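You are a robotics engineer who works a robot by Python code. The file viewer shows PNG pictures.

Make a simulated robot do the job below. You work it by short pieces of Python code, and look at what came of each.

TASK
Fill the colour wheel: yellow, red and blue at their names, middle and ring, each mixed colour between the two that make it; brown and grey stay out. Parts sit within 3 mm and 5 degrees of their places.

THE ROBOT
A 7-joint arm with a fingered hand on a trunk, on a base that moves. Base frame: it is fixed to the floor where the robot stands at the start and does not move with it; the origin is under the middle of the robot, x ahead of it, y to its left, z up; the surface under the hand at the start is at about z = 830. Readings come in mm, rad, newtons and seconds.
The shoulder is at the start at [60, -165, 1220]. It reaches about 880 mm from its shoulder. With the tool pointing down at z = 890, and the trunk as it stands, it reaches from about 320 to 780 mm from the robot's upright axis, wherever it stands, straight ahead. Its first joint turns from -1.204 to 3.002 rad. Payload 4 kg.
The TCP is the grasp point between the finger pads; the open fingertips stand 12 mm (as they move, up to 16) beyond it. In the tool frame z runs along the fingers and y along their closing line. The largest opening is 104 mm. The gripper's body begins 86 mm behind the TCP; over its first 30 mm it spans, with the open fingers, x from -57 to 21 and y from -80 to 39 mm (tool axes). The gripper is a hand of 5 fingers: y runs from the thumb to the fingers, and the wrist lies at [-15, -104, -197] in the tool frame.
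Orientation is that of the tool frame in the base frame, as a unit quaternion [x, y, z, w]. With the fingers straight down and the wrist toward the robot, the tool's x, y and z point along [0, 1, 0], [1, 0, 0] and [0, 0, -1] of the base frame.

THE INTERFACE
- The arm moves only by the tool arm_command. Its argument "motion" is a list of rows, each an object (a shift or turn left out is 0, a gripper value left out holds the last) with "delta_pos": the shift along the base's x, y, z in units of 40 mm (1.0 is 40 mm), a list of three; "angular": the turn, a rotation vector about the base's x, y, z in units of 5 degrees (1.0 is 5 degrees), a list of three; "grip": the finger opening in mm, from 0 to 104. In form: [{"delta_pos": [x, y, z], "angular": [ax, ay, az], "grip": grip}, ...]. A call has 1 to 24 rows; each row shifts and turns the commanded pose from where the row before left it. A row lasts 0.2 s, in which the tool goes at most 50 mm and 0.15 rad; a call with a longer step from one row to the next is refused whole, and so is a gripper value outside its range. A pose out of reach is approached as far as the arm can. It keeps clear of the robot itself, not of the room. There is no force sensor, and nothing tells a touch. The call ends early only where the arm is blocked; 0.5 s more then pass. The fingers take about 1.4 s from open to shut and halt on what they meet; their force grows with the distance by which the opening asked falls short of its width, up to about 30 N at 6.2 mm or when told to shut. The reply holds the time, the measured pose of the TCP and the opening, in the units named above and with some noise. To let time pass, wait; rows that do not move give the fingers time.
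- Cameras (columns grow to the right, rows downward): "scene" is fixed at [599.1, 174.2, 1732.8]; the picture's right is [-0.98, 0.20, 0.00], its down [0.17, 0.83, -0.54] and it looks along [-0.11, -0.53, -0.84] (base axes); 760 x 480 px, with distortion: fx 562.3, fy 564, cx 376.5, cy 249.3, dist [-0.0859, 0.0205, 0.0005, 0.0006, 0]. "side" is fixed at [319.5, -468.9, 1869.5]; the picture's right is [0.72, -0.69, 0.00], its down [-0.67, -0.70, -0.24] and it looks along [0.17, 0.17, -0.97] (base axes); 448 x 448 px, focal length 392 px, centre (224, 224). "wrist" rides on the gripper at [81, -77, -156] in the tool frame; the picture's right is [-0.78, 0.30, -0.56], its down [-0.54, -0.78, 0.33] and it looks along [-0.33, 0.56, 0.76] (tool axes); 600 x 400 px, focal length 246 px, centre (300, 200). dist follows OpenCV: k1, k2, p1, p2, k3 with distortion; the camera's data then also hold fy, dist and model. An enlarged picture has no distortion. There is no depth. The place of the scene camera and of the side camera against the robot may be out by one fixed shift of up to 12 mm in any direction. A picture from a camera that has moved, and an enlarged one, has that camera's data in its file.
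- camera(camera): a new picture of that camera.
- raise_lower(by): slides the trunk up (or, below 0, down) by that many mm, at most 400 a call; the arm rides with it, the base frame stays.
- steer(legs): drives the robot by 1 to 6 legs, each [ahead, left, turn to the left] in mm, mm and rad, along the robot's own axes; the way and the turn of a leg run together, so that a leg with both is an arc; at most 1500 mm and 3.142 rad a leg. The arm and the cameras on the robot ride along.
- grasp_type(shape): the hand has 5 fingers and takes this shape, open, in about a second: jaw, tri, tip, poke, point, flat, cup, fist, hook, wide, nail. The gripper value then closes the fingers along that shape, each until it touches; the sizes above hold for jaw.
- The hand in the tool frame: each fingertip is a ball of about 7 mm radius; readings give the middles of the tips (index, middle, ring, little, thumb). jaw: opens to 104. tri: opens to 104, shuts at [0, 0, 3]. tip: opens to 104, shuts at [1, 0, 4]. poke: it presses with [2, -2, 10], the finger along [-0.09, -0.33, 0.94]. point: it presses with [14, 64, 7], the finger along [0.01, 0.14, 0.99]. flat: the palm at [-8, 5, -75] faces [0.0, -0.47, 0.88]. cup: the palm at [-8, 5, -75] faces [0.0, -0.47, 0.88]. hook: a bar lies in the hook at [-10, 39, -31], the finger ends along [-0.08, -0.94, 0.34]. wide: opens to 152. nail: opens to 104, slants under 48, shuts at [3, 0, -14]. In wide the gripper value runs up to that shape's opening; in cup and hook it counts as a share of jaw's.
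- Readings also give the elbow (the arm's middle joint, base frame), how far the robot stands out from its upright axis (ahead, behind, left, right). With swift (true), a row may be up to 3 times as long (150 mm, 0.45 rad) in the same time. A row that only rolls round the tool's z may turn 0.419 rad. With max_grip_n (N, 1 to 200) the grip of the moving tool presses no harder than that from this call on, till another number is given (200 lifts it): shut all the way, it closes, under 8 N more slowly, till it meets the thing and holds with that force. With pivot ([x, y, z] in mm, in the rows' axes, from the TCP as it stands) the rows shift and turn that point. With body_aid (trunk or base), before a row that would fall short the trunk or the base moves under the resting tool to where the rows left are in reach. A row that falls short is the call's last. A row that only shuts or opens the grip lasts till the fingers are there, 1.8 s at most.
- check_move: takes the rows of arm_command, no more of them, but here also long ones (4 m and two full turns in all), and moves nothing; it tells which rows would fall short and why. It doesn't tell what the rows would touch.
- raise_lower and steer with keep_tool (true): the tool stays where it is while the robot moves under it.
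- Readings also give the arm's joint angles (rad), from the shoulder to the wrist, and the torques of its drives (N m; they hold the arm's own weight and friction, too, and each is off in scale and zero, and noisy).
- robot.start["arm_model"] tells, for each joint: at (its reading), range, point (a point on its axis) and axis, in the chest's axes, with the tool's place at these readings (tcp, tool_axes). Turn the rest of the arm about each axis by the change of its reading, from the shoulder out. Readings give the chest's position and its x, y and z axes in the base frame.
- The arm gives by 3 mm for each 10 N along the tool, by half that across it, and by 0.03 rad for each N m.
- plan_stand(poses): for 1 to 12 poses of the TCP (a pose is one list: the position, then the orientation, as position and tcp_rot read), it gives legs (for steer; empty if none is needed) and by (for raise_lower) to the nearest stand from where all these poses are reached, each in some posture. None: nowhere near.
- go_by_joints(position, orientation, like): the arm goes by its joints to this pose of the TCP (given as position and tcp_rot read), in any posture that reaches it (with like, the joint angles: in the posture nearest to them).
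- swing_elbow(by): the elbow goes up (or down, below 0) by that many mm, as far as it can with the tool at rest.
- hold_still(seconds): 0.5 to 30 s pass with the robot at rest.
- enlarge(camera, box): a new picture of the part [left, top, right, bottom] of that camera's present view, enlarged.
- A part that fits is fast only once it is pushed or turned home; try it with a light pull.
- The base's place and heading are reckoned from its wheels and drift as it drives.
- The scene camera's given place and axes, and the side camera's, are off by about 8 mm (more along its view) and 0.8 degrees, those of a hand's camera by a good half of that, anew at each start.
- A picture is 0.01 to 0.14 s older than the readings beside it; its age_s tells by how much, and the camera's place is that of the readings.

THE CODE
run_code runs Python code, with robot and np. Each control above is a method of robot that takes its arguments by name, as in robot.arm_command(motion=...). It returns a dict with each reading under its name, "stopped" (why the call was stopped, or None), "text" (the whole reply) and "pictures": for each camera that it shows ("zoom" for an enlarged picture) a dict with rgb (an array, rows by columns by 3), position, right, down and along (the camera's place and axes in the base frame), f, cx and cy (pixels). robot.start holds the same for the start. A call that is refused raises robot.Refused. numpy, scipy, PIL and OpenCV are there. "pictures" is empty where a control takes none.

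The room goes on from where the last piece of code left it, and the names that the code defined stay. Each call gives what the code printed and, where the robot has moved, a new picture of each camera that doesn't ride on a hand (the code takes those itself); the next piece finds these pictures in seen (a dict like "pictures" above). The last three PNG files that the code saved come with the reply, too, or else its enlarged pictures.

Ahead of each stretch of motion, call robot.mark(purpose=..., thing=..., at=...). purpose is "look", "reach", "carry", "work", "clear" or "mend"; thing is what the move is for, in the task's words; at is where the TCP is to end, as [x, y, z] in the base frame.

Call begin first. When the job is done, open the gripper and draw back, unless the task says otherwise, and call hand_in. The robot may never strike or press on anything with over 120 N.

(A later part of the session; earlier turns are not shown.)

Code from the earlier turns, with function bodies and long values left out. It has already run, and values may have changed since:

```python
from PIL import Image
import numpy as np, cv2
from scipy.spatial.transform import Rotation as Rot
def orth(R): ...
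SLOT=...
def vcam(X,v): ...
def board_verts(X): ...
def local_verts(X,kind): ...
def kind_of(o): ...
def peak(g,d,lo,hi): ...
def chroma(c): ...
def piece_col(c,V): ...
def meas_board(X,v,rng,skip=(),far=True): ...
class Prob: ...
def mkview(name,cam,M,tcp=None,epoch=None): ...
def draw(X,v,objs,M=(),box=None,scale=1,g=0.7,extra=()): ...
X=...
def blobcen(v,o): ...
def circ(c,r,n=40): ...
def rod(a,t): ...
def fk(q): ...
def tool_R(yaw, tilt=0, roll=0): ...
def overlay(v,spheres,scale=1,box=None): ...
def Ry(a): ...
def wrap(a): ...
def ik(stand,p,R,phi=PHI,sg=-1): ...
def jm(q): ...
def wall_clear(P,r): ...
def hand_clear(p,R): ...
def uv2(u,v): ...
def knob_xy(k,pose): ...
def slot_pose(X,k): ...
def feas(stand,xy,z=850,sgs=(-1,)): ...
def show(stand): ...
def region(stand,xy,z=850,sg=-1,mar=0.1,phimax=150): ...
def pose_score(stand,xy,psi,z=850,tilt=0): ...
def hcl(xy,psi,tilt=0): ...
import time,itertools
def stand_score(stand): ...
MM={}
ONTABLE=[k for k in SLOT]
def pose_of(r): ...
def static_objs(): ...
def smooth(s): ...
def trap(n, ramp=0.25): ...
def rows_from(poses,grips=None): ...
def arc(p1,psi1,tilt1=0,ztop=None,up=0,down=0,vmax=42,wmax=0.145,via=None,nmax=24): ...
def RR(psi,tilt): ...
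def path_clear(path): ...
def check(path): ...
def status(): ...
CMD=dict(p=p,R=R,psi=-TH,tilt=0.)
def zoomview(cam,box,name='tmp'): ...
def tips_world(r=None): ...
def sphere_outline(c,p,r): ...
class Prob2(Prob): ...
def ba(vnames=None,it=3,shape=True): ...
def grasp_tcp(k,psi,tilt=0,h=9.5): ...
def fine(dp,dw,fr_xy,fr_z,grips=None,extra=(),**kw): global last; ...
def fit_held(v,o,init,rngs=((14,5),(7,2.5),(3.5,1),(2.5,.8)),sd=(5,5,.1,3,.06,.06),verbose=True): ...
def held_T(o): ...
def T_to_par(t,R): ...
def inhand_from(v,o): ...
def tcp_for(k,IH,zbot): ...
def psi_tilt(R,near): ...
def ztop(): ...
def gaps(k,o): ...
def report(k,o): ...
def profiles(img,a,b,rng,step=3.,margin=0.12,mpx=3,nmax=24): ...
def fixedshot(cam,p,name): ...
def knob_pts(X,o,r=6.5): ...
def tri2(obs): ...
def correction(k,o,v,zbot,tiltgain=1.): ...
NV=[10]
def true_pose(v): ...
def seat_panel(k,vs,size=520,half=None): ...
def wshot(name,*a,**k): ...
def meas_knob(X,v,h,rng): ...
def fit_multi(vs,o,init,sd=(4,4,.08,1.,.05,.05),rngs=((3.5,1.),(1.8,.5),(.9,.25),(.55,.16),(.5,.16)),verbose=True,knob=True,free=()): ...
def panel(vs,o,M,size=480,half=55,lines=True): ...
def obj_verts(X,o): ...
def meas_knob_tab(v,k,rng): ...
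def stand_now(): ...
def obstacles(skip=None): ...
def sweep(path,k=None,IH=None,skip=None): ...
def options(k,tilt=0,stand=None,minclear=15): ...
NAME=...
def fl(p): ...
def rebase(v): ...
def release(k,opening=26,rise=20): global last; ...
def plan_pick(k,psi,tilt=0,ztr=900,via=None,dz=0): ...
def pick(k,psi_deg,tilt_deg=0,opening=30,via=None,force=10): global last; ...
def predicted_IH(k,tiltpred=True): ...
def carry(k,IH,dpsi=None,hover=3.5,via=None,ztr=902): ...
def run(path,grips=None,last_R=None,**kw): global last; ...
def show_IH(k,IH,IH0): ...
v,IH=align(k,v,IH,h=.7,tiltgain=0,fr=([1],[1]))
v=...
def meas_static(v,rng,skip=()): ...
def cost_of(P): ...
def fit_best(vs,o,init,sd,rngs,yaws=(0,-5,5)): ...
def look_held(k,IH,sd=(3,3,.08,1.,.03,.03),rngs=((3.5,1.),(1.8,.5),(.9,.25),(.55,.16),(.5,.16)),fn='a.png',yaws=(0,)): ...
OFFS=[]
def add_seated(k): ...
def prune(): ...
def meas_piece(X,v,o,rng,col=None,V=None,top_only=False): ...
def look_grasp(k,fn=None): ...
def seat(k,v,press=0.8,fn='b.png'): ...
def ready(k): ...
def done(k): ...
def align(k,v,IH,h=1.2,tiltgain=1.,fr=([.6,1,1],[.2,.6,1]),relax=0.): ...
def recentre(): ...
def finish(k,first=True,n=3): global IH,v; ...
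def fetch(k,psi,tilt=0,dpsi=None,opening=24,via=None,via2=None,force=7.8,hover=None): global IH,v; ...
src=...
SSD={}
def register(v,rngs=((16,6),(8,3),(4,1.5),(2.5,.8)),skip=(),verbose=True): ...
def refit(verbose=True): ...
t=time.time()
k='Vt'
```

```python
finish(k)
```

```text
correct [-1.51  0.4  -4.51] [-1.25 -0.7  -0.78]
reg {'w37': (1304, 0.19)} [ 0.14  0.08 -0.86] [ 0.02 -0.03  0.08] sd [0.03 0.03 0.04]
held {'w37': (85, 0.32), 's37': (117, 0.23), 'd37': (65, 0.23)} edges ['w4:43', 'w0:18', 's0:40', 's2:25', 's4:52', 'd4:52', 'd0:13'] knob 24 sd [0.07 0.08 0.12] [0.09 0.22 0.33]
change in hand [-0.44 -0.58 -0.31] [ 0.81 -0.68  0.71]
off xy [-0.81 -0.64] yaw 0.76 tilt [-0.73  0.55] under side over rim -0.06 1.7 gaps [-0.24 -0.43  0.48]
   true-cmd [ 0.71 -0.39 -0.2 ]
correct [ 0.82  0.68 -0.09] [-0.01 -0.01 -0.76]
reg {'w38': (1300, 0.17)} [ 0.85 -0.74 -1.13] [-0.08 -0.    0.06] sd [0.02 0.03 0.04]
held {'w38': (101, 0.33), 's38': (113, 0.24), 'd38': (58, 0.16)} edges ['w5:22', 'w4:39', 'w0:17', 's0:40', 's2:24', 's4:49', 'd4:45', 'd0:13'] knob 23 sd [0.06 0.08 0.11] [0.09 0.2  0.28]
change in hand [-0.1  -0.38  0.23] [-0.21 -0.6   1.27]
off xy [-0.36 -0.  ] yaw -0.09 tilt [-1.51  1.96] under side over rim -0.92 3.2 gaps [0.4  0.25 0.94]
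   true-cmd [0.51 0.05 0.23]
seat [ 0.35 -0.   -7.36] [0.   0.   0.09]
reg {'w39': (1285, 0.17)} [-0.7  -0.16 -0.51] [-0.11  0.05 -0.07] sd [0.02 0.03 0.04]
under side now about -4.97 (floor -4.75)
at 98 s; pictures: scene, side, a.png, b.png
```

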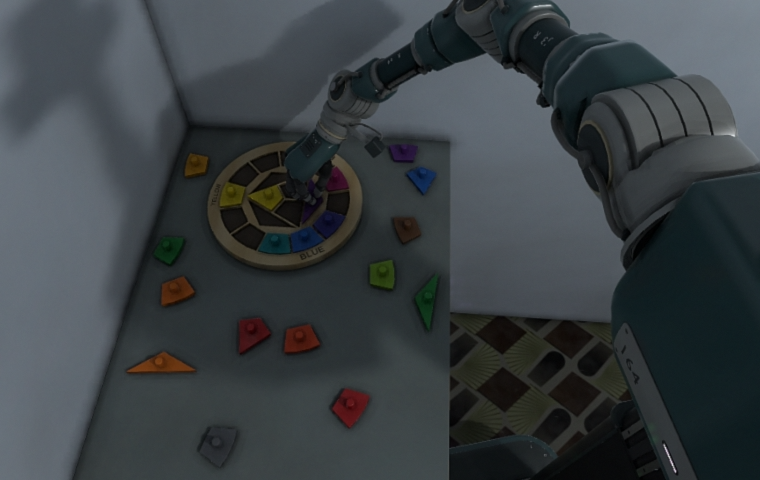

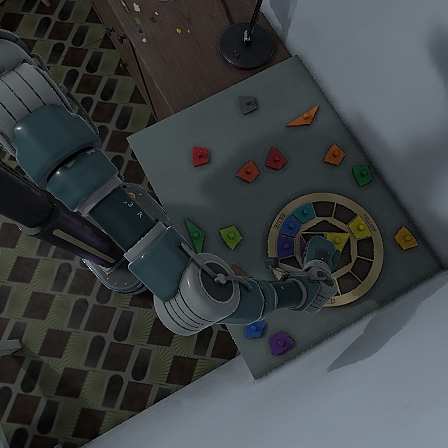

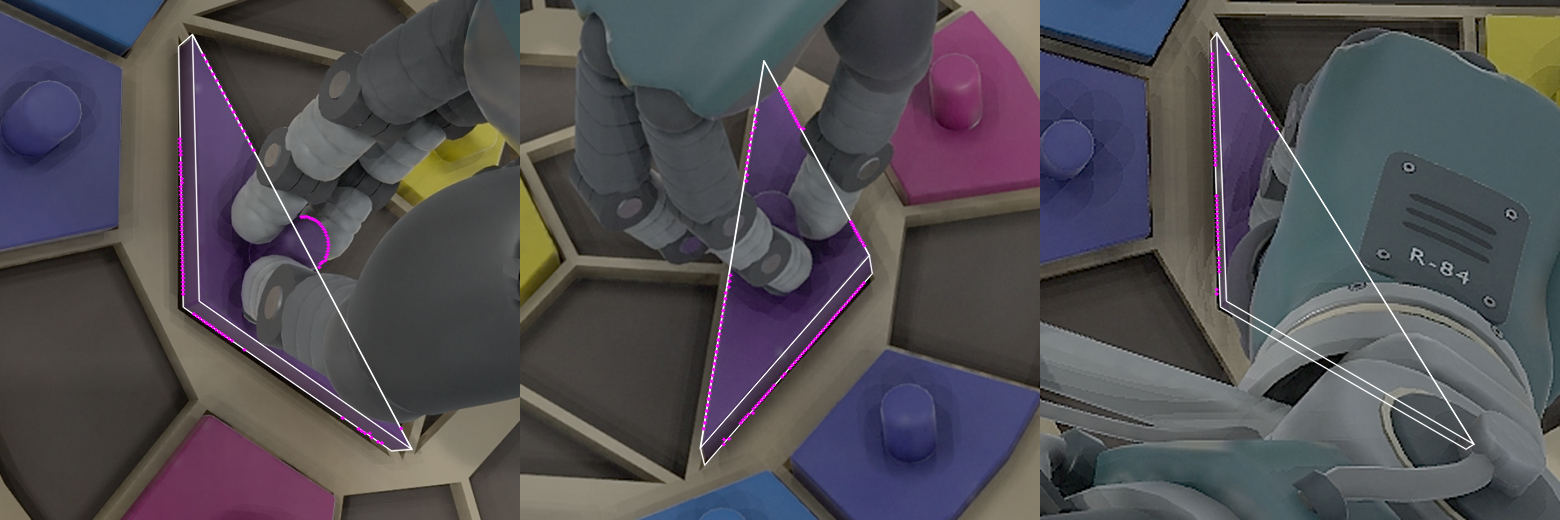

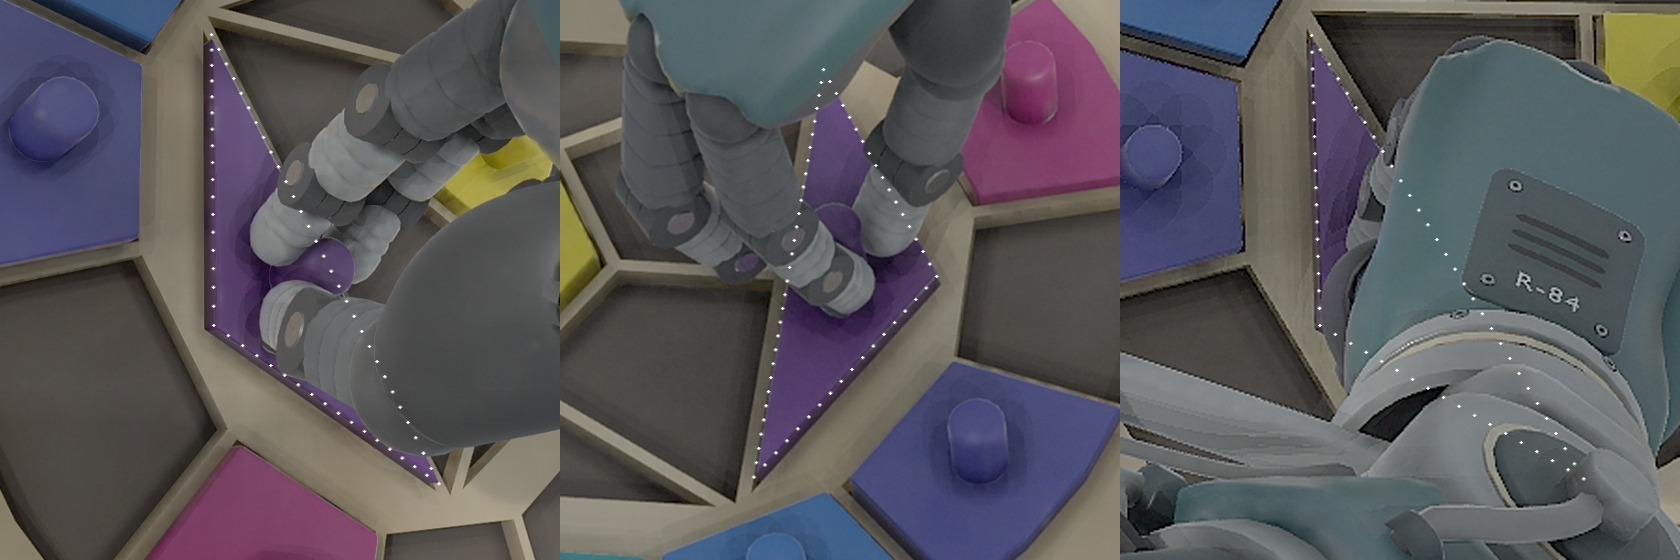

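```python
src=r'''
def try_seq(items,ztr=900):
    """items: (piece, pick heading, turn, lean) in degrees; tests the whole chain from the present posture"""
    way=[]; p0,a0,t0=CMD['p'].copy(),CMD['psi'],CMD['tilt']
    for (k,psi,d,tl) in items:
        psi,d,tl=np.radians([psi,d,tl]); g=grasp_tcp(k,psi,tl); b=knob_xy(k,slot_pose(X,k)); e=np.array([b[0],b[1],866.])
        for p1,a1 in((g,psi),(e,psi+d)):
            n=max(1,int(np.ceil(abs(a1-a0)/1.6)))
            for s in np.linspace(0,1,n+1)[1:]:
                q=p0+s*(p1-p0); q[2]=ztr; way.append((q,a0+s*(a1-a0),t0+s*(tl-t0)))
            way.append((p1,a1,tl)); p0,a0,t0=p1,a1,tl
    t=robot.check_move(motion=rows_from([(p,RR(a,b)) for p,a,b in way]))['text'].split('\nfingertips')[0]
    return 'ok' if 'every row' in t else '(%d) '%len(way)+t[:120]
'''
open('lib20.py','w').write(src); exec(src)
print(np.degrees(CMD['psi']))
for it in[('R',150,88,0),('R',150,-272,0),('R',-85,88,0),('RO',110,163,0),('RO',110,-197,0),('Rk',100,169,0),('Rk',100,-191,0),('YG',80,-154,0),('YG',90,206,0),('Gt',-20,67,0),('Gt',20,67,0),('Bk',0,25,0),('Ot',-25,24,0)]:
    print(it,try_seq([it]))
```

```text
36.10039124722899
('R', 150, 88, 0) ok
('R', 150, -272, 0) ok
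('R', -85, 88, 0) ok
('RO', 110, 163, 0) ok
('RO', 110, -197, 0) ok
('Rk', 100, 169, 0) ok
('Rk', 100, -191, 0) ok
('YG', 80, -154, 0) ok
('YG', 90, 206, 0) ok
('Gt', -20, 67, 0) ok
('Gt', 20, 67, 0) (4) would fall short: row 3, 4 (row 3: the arm is stretched; short by 13.0 mm and 0.035 rad; the last pose is in reach with 
('Bk', 0, 25, 0) ok
('Ot', -25, 24, 0) ok
at 98 s; pictures: scene, side
```

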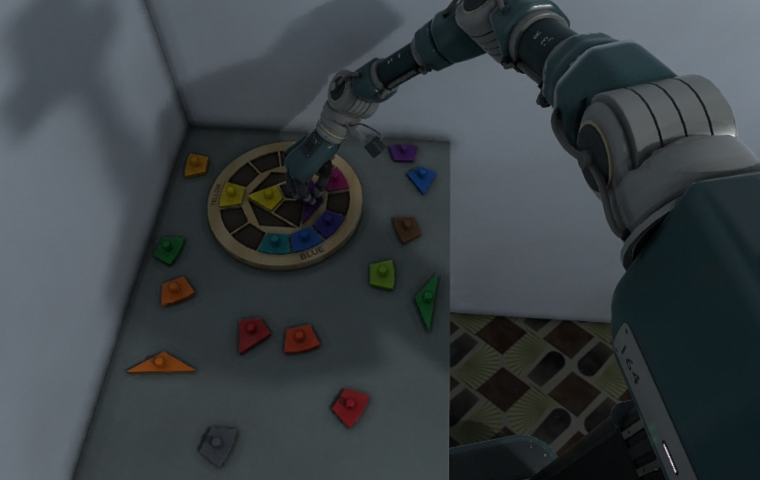

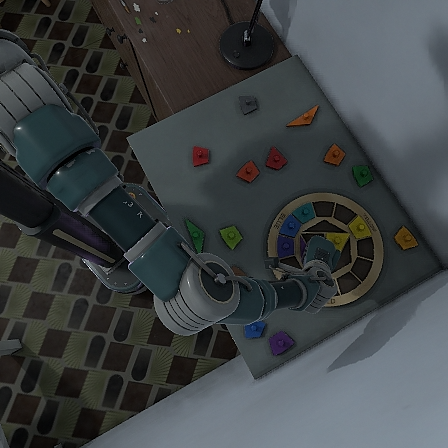

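```python
def carry(k,IH,dpsi=None,hover=3.5,via=None,ztr=902,force=11):
    d=wrap(slot_pose(X,k)[2]-X['p_'+k][2]) if dpsi is None else np.radians(dpsi)
    tp,tR=tcp_for(k,IH,ztop()+hover); psi,tl=psi_tilt(tR,CMD['psi']+d)
    path=arc(tp,psi,tl,up=max(0,ztr-CMD['p'][2]),down=ztr-tp[2],via=via); c=check(path); s=sweep(path,k,IH); print('carry',len(path),c,s)
    if 'every row' not in c or s['knobs']<3 or s['hand_wall']<2 or s['piece_wall']<5: print('NOT RUN'); return False
    if k in ONTABLE: ONTABLE.remove(k)
    robot.mark(purpose='carry',thing=NAME[k],at=fl(tp-[0,0,hover+5]))
    ok=run(path,last_R=tR,max_grip_n=force); status(); return ok
print(try_seq([('YG',90,-154,0),('R',-85,88,0)]))
done('Vt'); k='YG'; fetch(k,90,dpsi=-154)
```

```text
ok
reach 10 every row is in reach {'knobs': np.float64(11.5), 'piece_wall': 1000, 'low': 1000, 'hand_wall': 68}
t 104.8 pos [ 485.9 -318.5  853.8] err [-0.26 -1.55  2.69] rot err deg [0.16 0.33 0.24] w 5.9 tips [[9.0, 6.6, 2.5], [-9.4, 11.1, 3.9], [-0.1, -9.7, 3.8]]
   q [-0.401, 1.393, -0.599, 1.508, -0.651, 0.679, 0.956] elbow [302.8, -409.8, 1326.9] elbow wall 137 chest z 1395.3
reg {'w40': (291, 0.17)} [0.92 0.83 0.45] [0.12 0.05 0.02] sd [0.08 0.22 0.28]
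held {'w40': (148, 0.14)} edges ['w1:7', 'w0:13', 'w11:48', 'w10:27', 'w9:26', 'w8:19'] knob 8 sd [0.11 0.08 0.21] [0.16 0.25 0.22]
moved at closing [ 1.05 -0.26  0.16] [-2.54  0.19  0.03] true-cmd [-0.39 -0.42  0.23]
carry 23 every row is in reach {'knobs': np.float64(11.7), 'piece_wall': 130, 'low': 878, 'hand_wall': 100}
t 109.8 pos [ 747.1 -482.7  872.2] err [-0.05 -1.48 -1.23] rot err deg [ 0.28 -0.23  0.1 ] w 5.1 tips [[8.7, 5.9, 2.8], [-9.4, 11.1, 3.9], [0.0, -8.7, 2.0]]
   q [0.265, 0.665, -0.056, 1.068, 0.051, -1.133, 1.265] elbow [408.1, -288.7, 1142.6] elbow wall 281 chest z 1395.0
reg {'w41': (805, 0.17)} [-0.86  0.93 -1.55] [0.02 0.   0.02] sd [0.03 0.03 0.03]
held {'w41': (198, 0.39), 's41': (114, 0.2), 'd41': (41, 0.25)} edges ['w1:6', 'w0:17', 'w11:60', 'w10:36', 'w9:34', 'w8:27', 's11:46', 's10:16', 's3:17', 's2:7', 's0:28', 'd6:23', 'd11:18'] knob 18 sd [0.04 0.06 0.1 ] [0.11 0.2  0.26]
change in hand [ 0.02 -0.53  0.62] [-2.55  2.13  0.21]
off xy [-1.23 -0.81] yaw -2.42 tilt [2.45 0.08] under side over rim 2.43 5.02 gaps [-1.09  2.31  1.62  1.    0.1  -1.57]
   knob in tool [-1.34  2.93  3.87] turn from predicted [2.11 0.24 2.56] normal [ 0.001  0.036 -0.999]
   true-cmd [-1.31 -0.39 -0.52]
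at 110 s; pictures: scene, side, c.png, a.png
```

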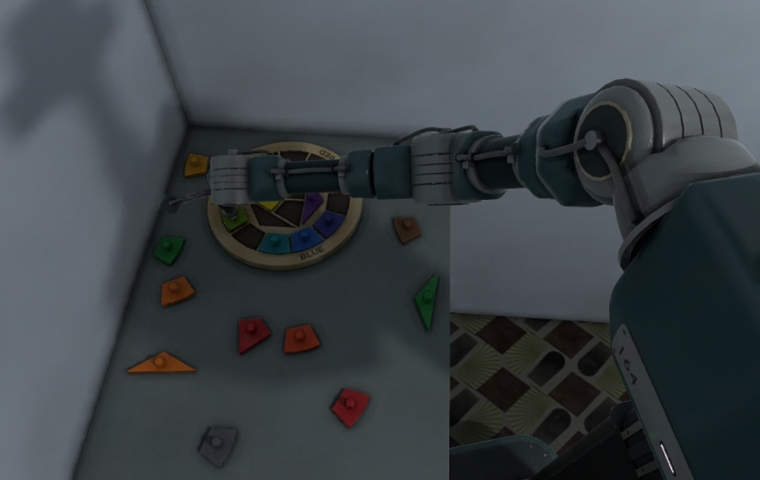

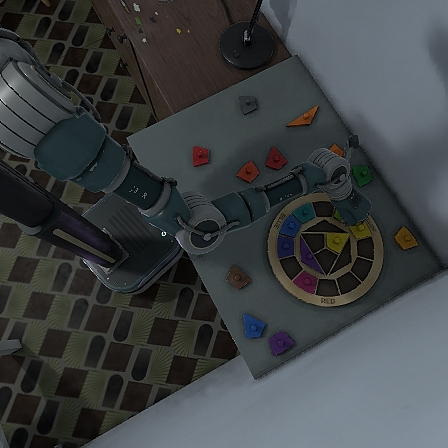

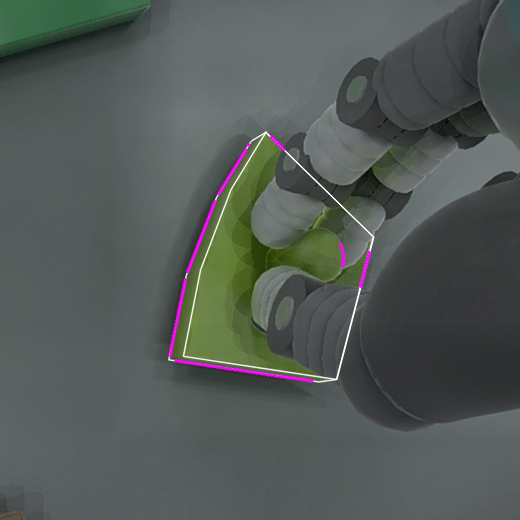

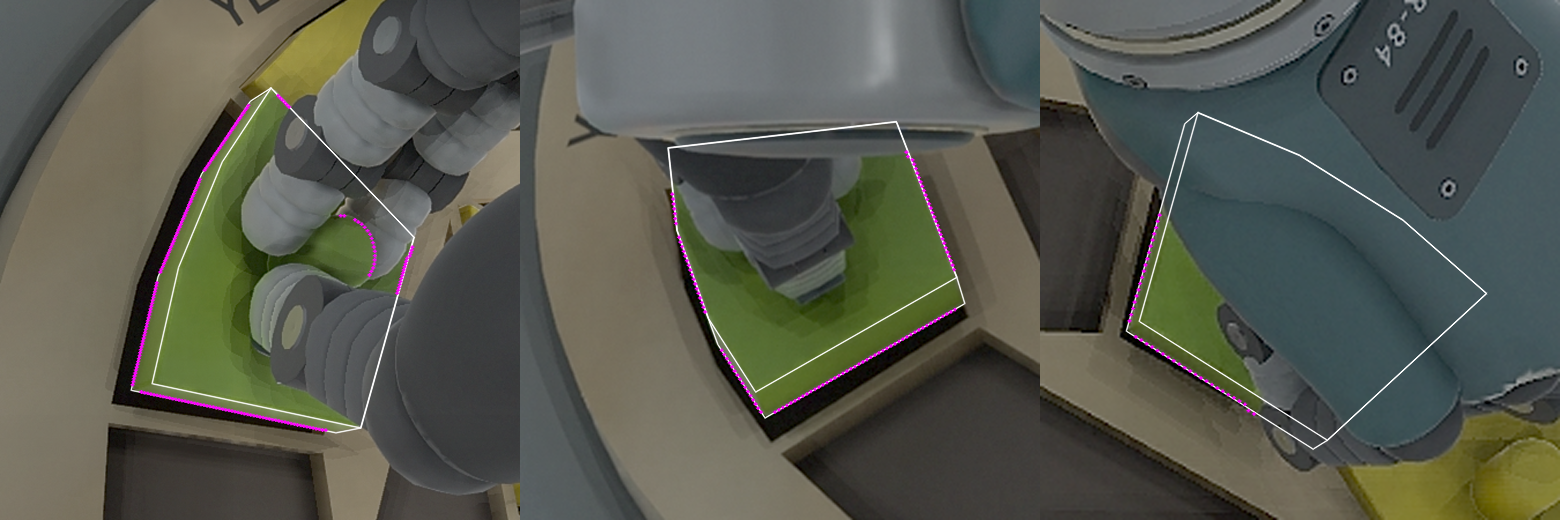

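```python
finish(k)
```

```text
correct [ 0.7   1.61 -2.76] [-2.44 -0.13  2.42]
reg {'w42': (823, 0.17)} [ 0.03 -0.26 -0.2 ] [-0.01 -0.08  0.11] sd [0.03 0.03 0.03]
held {'w42': (201, 0.15), 's42': (94, 0.16), 'd42': (38, 0.34)} edges ['w1:8', 'w0:15', 'w11:60', 'w10:36', 'w9:35', 'w8:27', 's11:46', 's10:14', 's9:18', 's2:4', 's0:12', 'd6:21', 'd11:17'] knob 20 sd [0.04 0.07 0.1 ] [0.11 0.21 0.24]
change in hand [-0.    0.31 -0.33] [ 1.61 -0.18 -0.73]
off xy [-0.56  0.42] yaw 1.62 tilt [-0.62 -0.56] under side over rim 1.23 2.15 gaps [ 0.66  0.42  0.8   1.23 -0.62 -0.34]
   true-cmd [-1.45 -0.01  0.46]
correct [ 0.65 -0.44 -0.83] [ 0.02 -0.02 -1.62]
reg {'w43': (822, 0.17)} [-0.54 -0.48  0.28] [ 0.01 -0.16  0.1 ] sd [0.03 0.03 0.03]
held {'w43': (197, 0.22), 's43': (96, 0.35), 'd43': (37, 0.84)} edges ['w1:8', 'w0:14', 'w11:60', 'w10:36', 'w9:35', 'w8:27', 's11:46', 's10:17', 's9:18', 's2:3', 's0:12', 'd6:20', 'd11:17'] knob 17 sd [0.04 0.07 0.1 ] [0.12 0.21 0.23]
change in hand [ 0.19 -0.01 -0.16] [ 0.96 -0.36 -0.81]
off xy [ 0.56 -0.64] yaw 1.04 tilt [-0.87 -1.34] under side over rim -0.57 1.24 gaps [-0.24 -0.32  0.11  0.59  1.11  0.67]
   true-cmd [-1.07 -0.68  0.11]
correct [-0.51  0.62  0.53] [ 0.02 -0.02 -1.04]
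reg {'w44': (806, 0.19)} [-0.35  0.64  0.84] [ 0.01 -0.1   0.06] sd [0.03 0.03 0.03]
held {'w44': (200, 0.16), 's44': (94, 0.13), 'd44': (38, 0.68)} edges ['w1:9', 'w0:15', 'w11:60', 'w10:36', 'w9:35', 'w8:28', 's11:46', 's10:17', 's9:19', 's0:12', 'd6:20', 'd11:18'] knob 17 sd [0.04 0.07 0.1 ] [0.12 0.21 0.22]
change in hand [-0.22 -0.11  0.24] [ 0.93 -0.22  0.16]
off xy [-0.78 -0.26] yaw 1.07 tilt [-1.06 -1.09] under side over rim 0.52 2.22 gaps [ 0.14  0.96  1.28  1.64  0.1  -0.53]
   true-cmd [-1.6  -0.84  0.35]
at 112 s; pictures: scene, side, a.png
```

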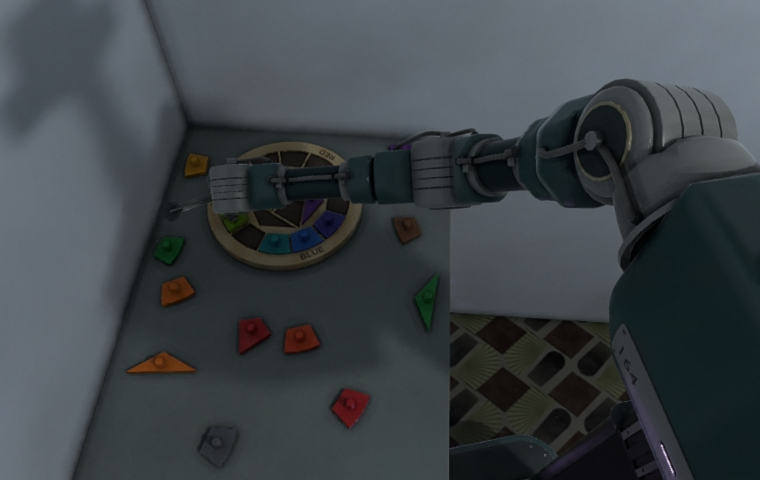

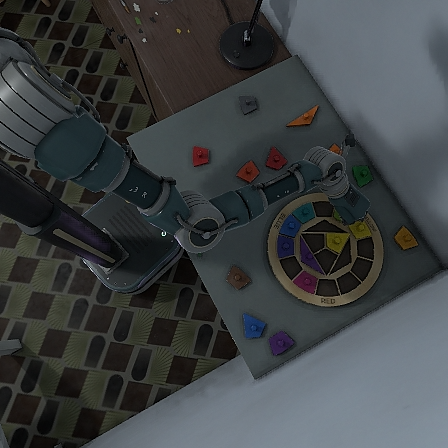

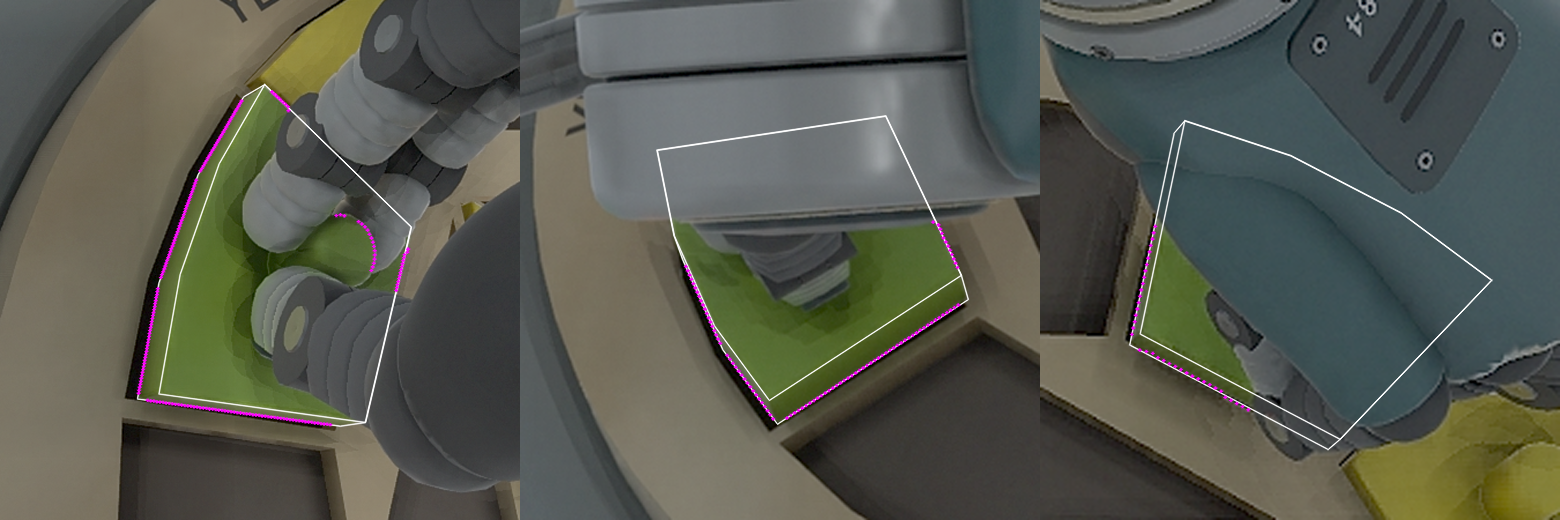

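```python
def seat(k,v,press=1.2,fn='b.png',gain=1.,lead=0.):
    dp,dw=correction(k,'h_'+k,v,ztop()-X['z'][3]-press,tiltgain=0); dp[:2]*=gain; dw[2]-=np.radians(lead); print('seat',dp.round(2),np.degrees(dw).round(2)); z0=true_pose(v)[0][2]; zb=X['h_'+k][3]
    fine(dp,dw,[1,1,1],[.12,.65,1])
    NV[0]+=1; n=str(NV[0]); v2=wshot('w'+n,(130,100,410,380),150); register(v2,rngs=((8,3),(4,1.5),(2.5,.8)),skip=[k]); sp=slot_pose(X,k); c=[sp[0],sp[1],ztop()]
    print('under side now about',round(zb+true_pose(v2)[0][2]-z0-ztop(),2),'(floor -4.75)')
    Image.fromarray(seat_panel(k,[v2,fixedshot('scene',c,'s'+n),fixedshot('side',c,'d'+n)],560)).save(fn); return v2
v=seat(k,v,gain=.75,lead=.4); status()
```

```text
seat [ 0.62  0.18 -7.19] [ 0.02 -0.02 -1.47]
reg {'w45': (741, 0.19)} [-0.38  0.87  0.27] [-0.05 -0.02 -0.07] sd [0.03 0.03 0.03]
under side now about -4.38 (floor -4.75)
t 113.5 pos [ 746.7 -480.4  865.3] err [-1.91 -1.15  2.13] rot err deg [ 0.04 -0.31  0.19] w 5.1 tips [[9.1, 5.4, 3.1], [-9.7, 10.9, 3.5], [-0.8, -8.9, 1.7]]
   q [0.279, 0.635, -0.075, 1.038, -0.035, -1.126, 1.332] elbow [409.3, -279.9, 1137.5] elbow wall 290 chest z 1395.8
at 114 s; pictures: scene, side, b.png
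```

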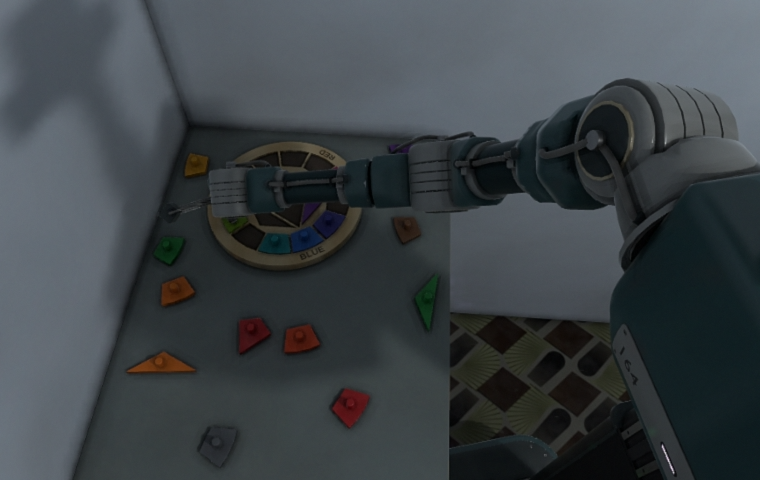

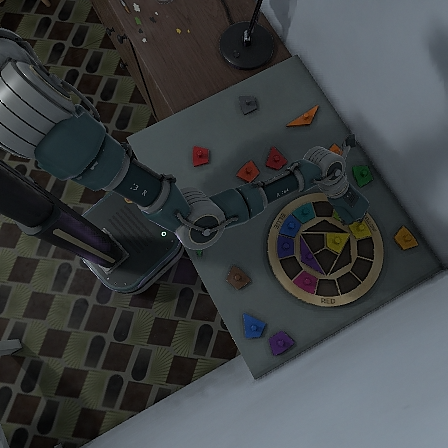

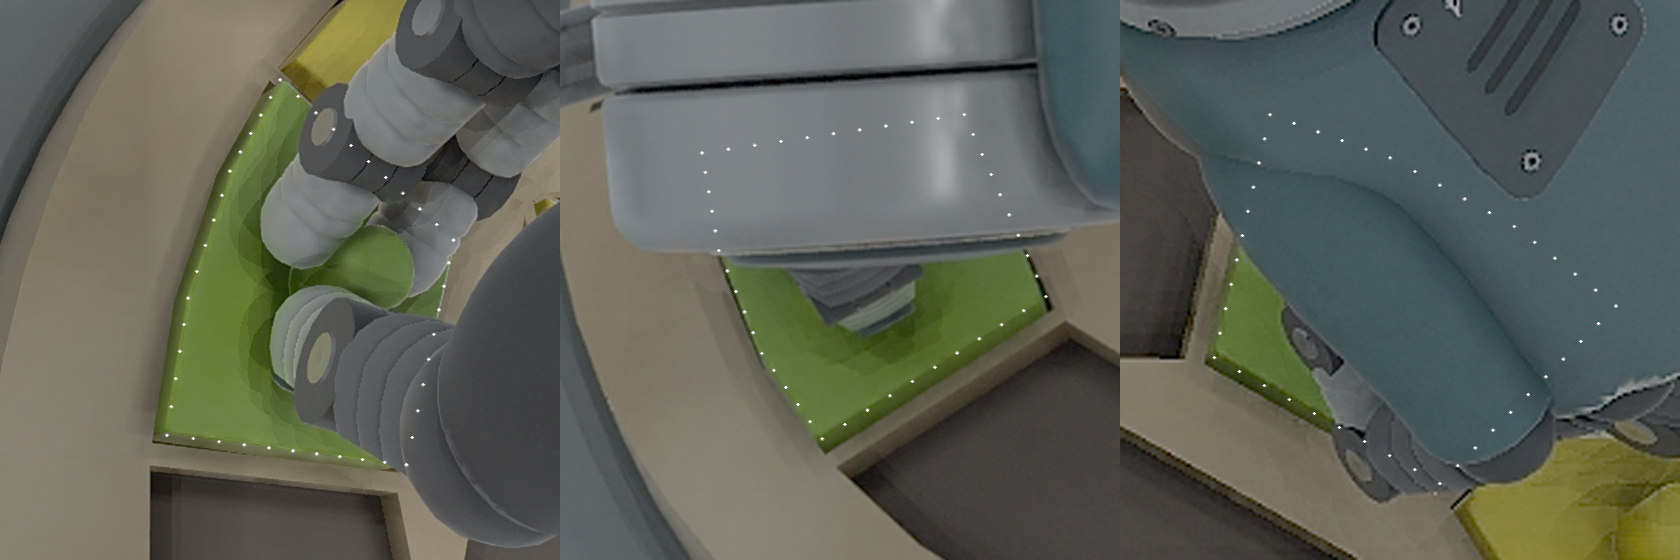

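```python
src=r'''
GRIP_PT=np.array([0.6,1.3,3.8])
def settled(IH):
    c=np.array([0,1.3,4.]); D=Rot.from_rotvec(np.radians([1.4,.4,.3])).as_matrix(); return c+D@(IH[0]-c)+[0,0,.3],D@IH[1]
def fetch(k,psi,tilt=0,dpsi=None,opening=24,via=None,via2=None,force=7.8,hover=None):
    global v,IH
    if not pick(k,psi,tilt,opening,via,force): return False
    v,IH0=look_grasp(k,'c.png'); IH0=settled(IH0); OFFS.append(true_pose(v)[0]-CMD['p'])
    if not carry(k,IH0,dpsi,via=via2,hover=hover or (6 if SLOT[k][0]=='T' else 4)): IH=IH0; return False
    v,IH=look_held(k,IH0,yaws=(0,-3,3)); show_IH(k,IH,IH0); print('   true-cmd',OFFS[-1].round(2)); return True
def finish(k,first=True,n=2):
    global v,IH
    for i in range(n):
        I0=IH
        if i==0 and first: v,IH=align(k,v,IH,h=1.3,relax=.3)
        else: v,IH=align(k,v,IH,h=1.,tiltgain=0,fr=([1],[1]))
        creep=-np.degrees(Rot.from_matrix(IH[1]@I0[1].T).as_rotvec()[2])
        if gaps(k,'h_'+k).min()>-0.75 and obj_verts(X,'h_'+k)[:,2].min()>ztop()+.1 or ready(k): v=seat(k,v,gain=.85,lead=.25*creep); return True
    return False
'''
open('lib21.py','w').write(src); exec(src)
P=refit()
print(try_seq([('R',-80,88,0)]))
OFFS[:]=OFFS[:2]
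done('YG'); k='R'; fetch(k,-80)
```

```text
z [829.784   7.871  18.283   4.715] board [ 643.793 -511.273   -0.258] cam [ 0.554 -2.116 -7.825 -0.004  0.004 -0.001  0.   ]
{'B': [0.79, 0.68, -0.07], 'BG': [0.22, 0.4, 0.03], 'BV': [-0.8, -0.04, -0.31], 'RV': [-0.74, 0.36, -0.07], 'Vt': [0.52, -0.29, 0.79], 'Y': [-0.4, -0.8, -0.76], 'Yk': [0.67, -0.47, -0.0]}
ok
reach 13 every row is in reach {'knobs': np.float64(9.7), 'piece_wall': 1000, 'low': 1000, 'hand_wall': 96}
t 121.1 pos [582.2 -86.5 851.9] err [-1.37 -0.93  0.95] rot err deg [ 0.22 -0.24  0.14] w 7.0 tips [[9.5, 9.8, 4.1], [-9.4, 4.6, 3.3], [-0.4, -11.5, 1.9]]
   q [-0.152, 0.122, -0.412, 1.796, -0.538, -1.901, 1.977] elbow [282.9, -112.3, 1057.3] elbow wall 418 chest z 1394.8
reg {'w46': (249, 0.32)} [-0.38 -0.2  -0.11] [ 0.08  0.11 -0.01] sd [0.1  0.2  0.22]
held {'w46': (153, 0.45)} edges ['w7:57', 'w0:41', 'w5:7', 'w4:10', 'w2:24'] knob 14 sd [0.12 0.1  0.21] [0.13 0.23 0.2 ]
moved at closing [0.35 0.84 0.05] [ 1.77  0.2  -0.27] true-cmd [-1.1   0.05  1.2 ]
carry 15 every row is in reach {'knobs': np.float64(10.6), 'piece_wall': 81, 'low': 867, 'hand_wall': 20}
t 125.7 pos [ 568.  -588.4  875.6] err [-0.01  0.09  0.94] rot err deg [0.05 0.07 0.06] w 4.5 tips [[9.4, 9.4, 4.5], [-8.8, 2.6, 3.4], [-0.2, -9.9, 1.5]]
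   q [-0.18, 1.33, -0.689, 0.89, -0.005, 0.417, 1.503] elbow [313.5, -405.4, 1303.1] elbow wall 144 chest z 1395.6
reg {'w47': (1035, 0.17)} [-0.12 -0.74  0.23] [-0.08 -0.04 -0.06] sd [0.03 0.05 0.08]
held {'w47': (182, 0.34), 's47': (106, 0.33), 'd47': (53, 0.3)} edges ['w7:60', 'w0:55', 'w5:5', 'w4:12', 'w2:32', 's5:10', 's2:17', 's7:41', 's6:38', 'd7:30', 'd0:23'] knob 18 sd [0.05 0.08 0.11] [0.1  0.21 0.21]
change in hand [-0.03 -0.95 -0.78] [ 2.77 -0.82  2.84]
off xy [ 0.53 -1.19] yaw 2.88 tilt [-0.78  2.88] under side over rim 2.73 5.93 gaps [ 1.17 -0.88 -0.29  0.43 -1.54  0.2 ]
   knob in tool [1.34 1.35 6.22] turn from predicted [ 2.68 -1.12 -2.83] normal [ 0.012  0.072 -0.997]
   true-cmd [ 0.58 -0.26  1.08]
at 126 s; pictures: scene, side, c.png, a.png
```

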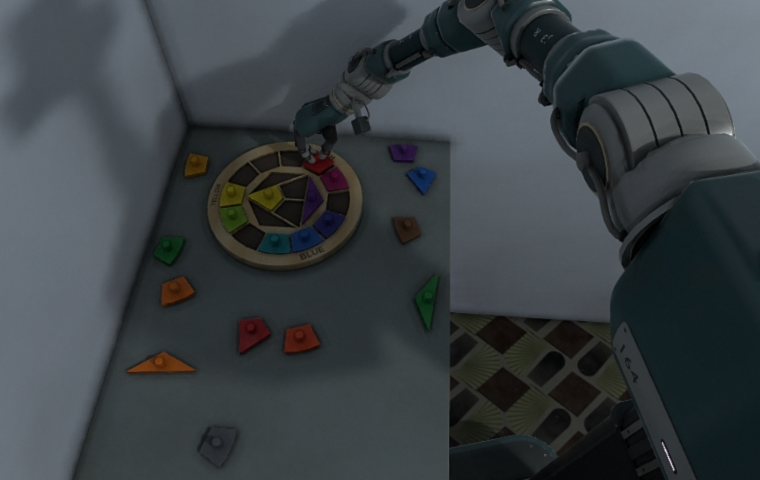

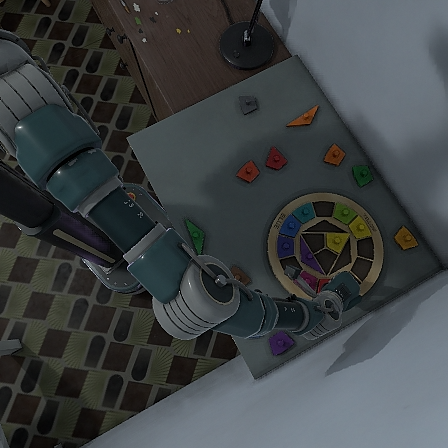

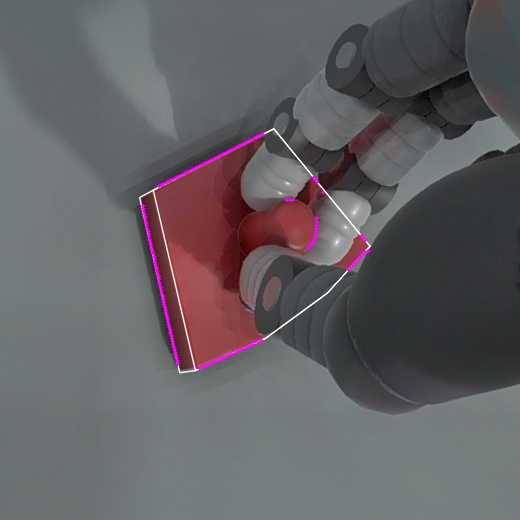

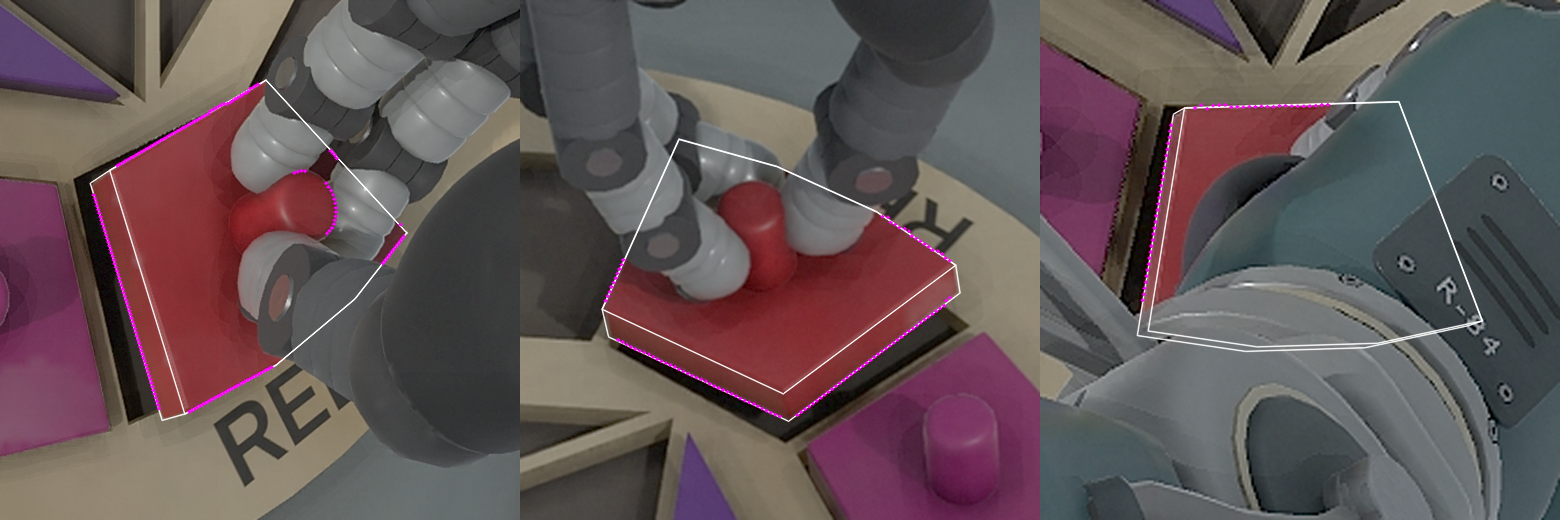

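```python
GRIP_PT=np.array([0.35,1.3,3.8])
finish(k); status(); print(hand_clear(CMD['p'],CMD['R']))
```

```text
correct [-1.59  0.9  -2.76] [ 0.71 -2.9  -2.88]
reg {'w48': (1055, 0.2)} [-0.63 -0.08  0.28] [0.   0.04 0.  ] sd [0.03 0.04 0.07]
held {'w48': (184, 0.52), 's48': (104, 0.5), 'd48': (57, 0.46)} edges ['w7:60', 'w0:55', 'w5:6', 'w4:11', 'w2:32', 's5:10', 's2:16', 's7:41', 's6:37', 'd7:34', 'd0:23'] knob 20 sd [0.05 0.08 0.11] [0.1  0.19 0.22]
change in hand [ 0.17  0.77 -0.22] [-1.33  0.56  0.16]
off xy [-0.74  0.77] yaw -1.17 tilt [0.71 0.31] under side over rim 0.04 0.88 gaps [-0.81  0.69  0.49  0.33  1.38  0.25]
   true-cmd [-0.44 -0.26  0.19]
correct [ 0.77 -0.81  0.49] [ 0.01 -0.01  1.17]
reg {'w49': (1021, 0.17)} [0.16 0.67 0.23] [ 0.01 -0.05 -0.11] sd [0.03 0.04 0.07]
held {'w49': (182, 0.41), 's49': (103, 0.41), 'd49': (55, 0.48)} edges ['w7:60', 'w0:55', 'w5:6', 'w4:10', 'w2:32', 's5:10', 's2:16', 's7:40', 's6:37', 'd7:32', 'd0:23'] knob 19 sd [0.05 0.07 0.11] [0.1  0.19 0.19]
change in hand [-0.04 -0.04 -0.01] [ 0.13  0.09 -0.42]
off xy [0.27 0.08] yaw -0.14 tilt [ 0.88 -0.06] under side over rim 0.15 1.14 gaps [0.73 0.99 0.91 0.83 0.47 0.38]
   true-cmd [-0.12 -0.15 -0.13]
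seat [-0.22 -0.08 -6.58] [-0.   -0.    0.11]
reg {'w50': (1013, 0.17)} [ 0.21  0.47 -0.43] [-0.03  0.01  0.08] sd [0.03 0.04 0.06]
under side now about -5.01 (floor -4.75)
t 128.1 pos [ 567.9 -587.5  866.2] err [0.93 0.99 0.4 ] rot err deg [ 0.41  0.28 -0.01] w 4.4 tips [[8.7, 9.7, 4.6], [-8.8, 2.6, 3.4], [-0.1, -9.7, 2.2]]
   q [-0.208, 1.278, -0.63, 0.843, 0.049, 0.445, 1.44] elbow [307.6, -398.6, 1283.5] elbow wall 149 chest z 1395.6
20.154016967689415
at 128 s; pictures: scene, side, a.png, b.png
```

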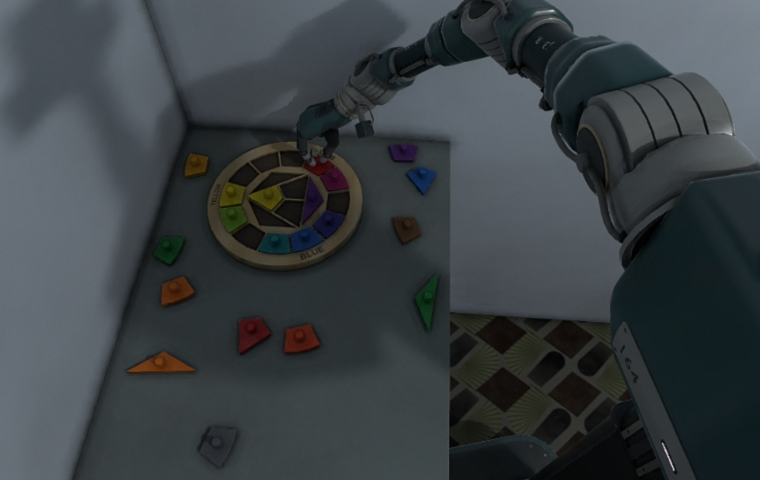

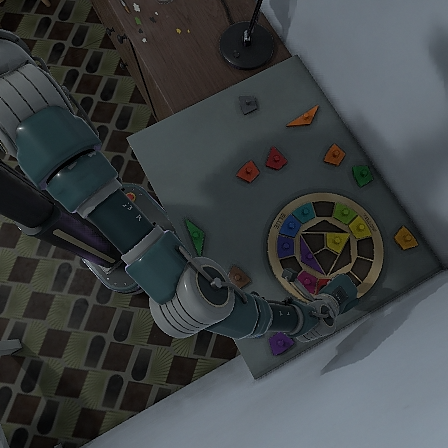

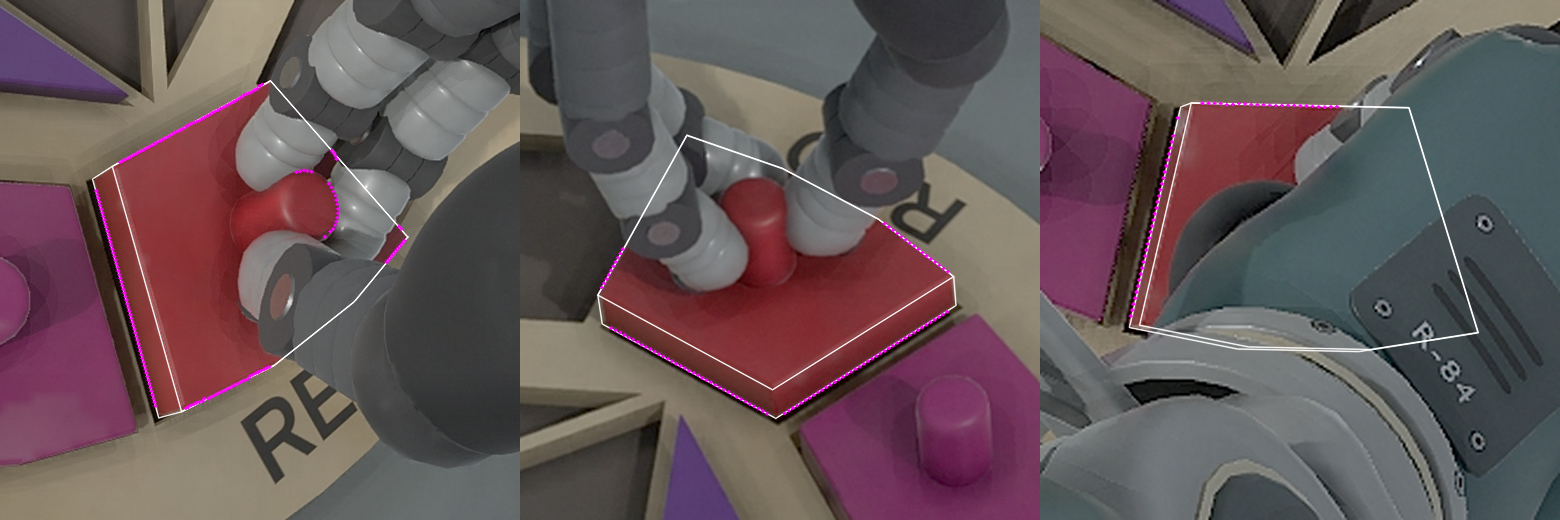

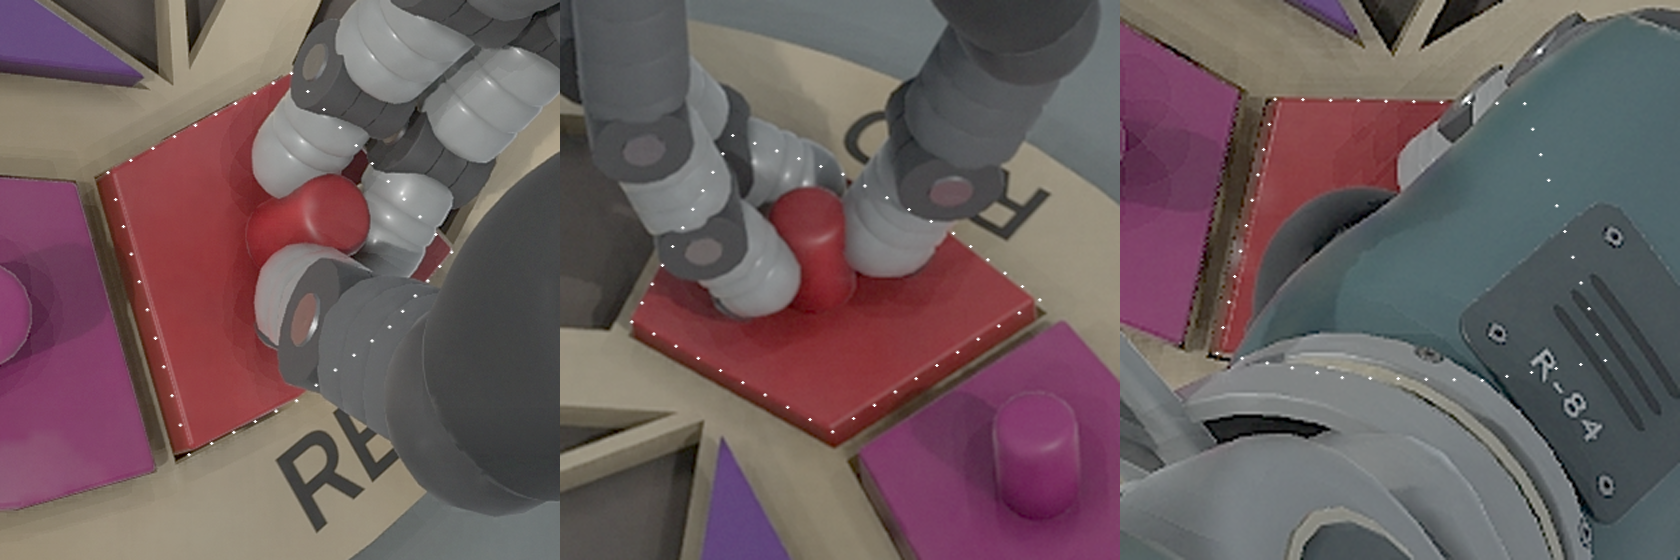

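```python
print(try_seq([('Bk',-10,25,0)]))
done('R'); k='Bk'; fetch(k,-10)
```

```text
ok
reach 8 every row is in reach {'knobs': np.float64(13.5), 'piece_wall': 1000, 'low': 1000, 'hand_wall': 23}
t 135.0 pos [ 360.9 -526.7  851.7] err [-0.38 -0.46  0.75] rot err deg [ 0.32 -0.07  0.14] w 4.5 tips [[8.6, 7.0, 4.0], [-9.2, 8.1, 4.1], [1.4, -11.1, 2.9]]
   q [-1.127, 1.531, -0.565, 1.375, 1.73, 0.719, 0.326] elbow [303.6, -416.9, 1361.7] elbow wall 130 chest z 1386.6
reg {'w51': (124, 0.26)} [ 2.55 -2.8  -2.66] [-0.39  0.18  0.24] sd [0.2  0.22 0.22]
held {'w51': (130, 1.5)} edges ['w7:60', 'w2:45', 'w1:6', 'w0:10'] knob 9 sd [0.13 0.19 0.26] [0.31 0.24 0.27]
moved at closing [ 2.33 -2.38 -0.55] [-2.7   0.21 -0.17] true-cmd [ 3.52 -3.02 -2.15]
carry 10 every row is in reach {'knobs': np.float64(4.5), 'piece_wall': 88, 'low': 870, 'hand_wall': 54}
t 138.7 pos [ 635.8 -483.3  872.3] err [-0.34 -0.28  0.38] rot err deg [ 0.34 -0.24 -0.16] w 4.6 tips [[7.3, 7.1, 3.5], [-9.2, 8.1, 4.1], [-0.2, -9.9, 3.1]]
   q [0.01, 1.361, -0.834, 1.192, -0.269, 0.239, 1.648] elbow [329.2, -405.0, 1307.7] elbow wall 148 chest z 1391.1
reg {'w52': (1275, 0.2)} [ 0.56 -0.04  0.46] [0.02 0.04 0.01] sd [0.03 0.03 0.04]
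held {'w52': (153, 0.53), 's52': (137, 0.21), 'd52': (45, 0.2)} edges ['w7:60', 'w2:48', 'w1:8', 'w0:14', 's7:50', 's6:60', 's1:9', 's0:18', 'd7:20', 'd2:25'] knob 23 sd [0.06 0.08 0.12] [0.14 0.19 0.23]
change in hand [ 1.09 -0.73 -1.57] [ 0.37 -0.43  1.46]
off xy [ 2.65 -0.87] yaw 0.27 tilt [-0.23  1.24] under side over rim 2.1 3.47 gaps [-1.85 -0.68  3.33  0.42]
   knob in tool [-0.34  1.32  4.27] turn from predicted [ 1.48 -0.35 -0.4 ] normal [-0.008  0.049 -0.999]
   true-cmd [ 1.48 -0.21  0.36]
at 139 s; pictures: scene, side, c.png, a.png
```

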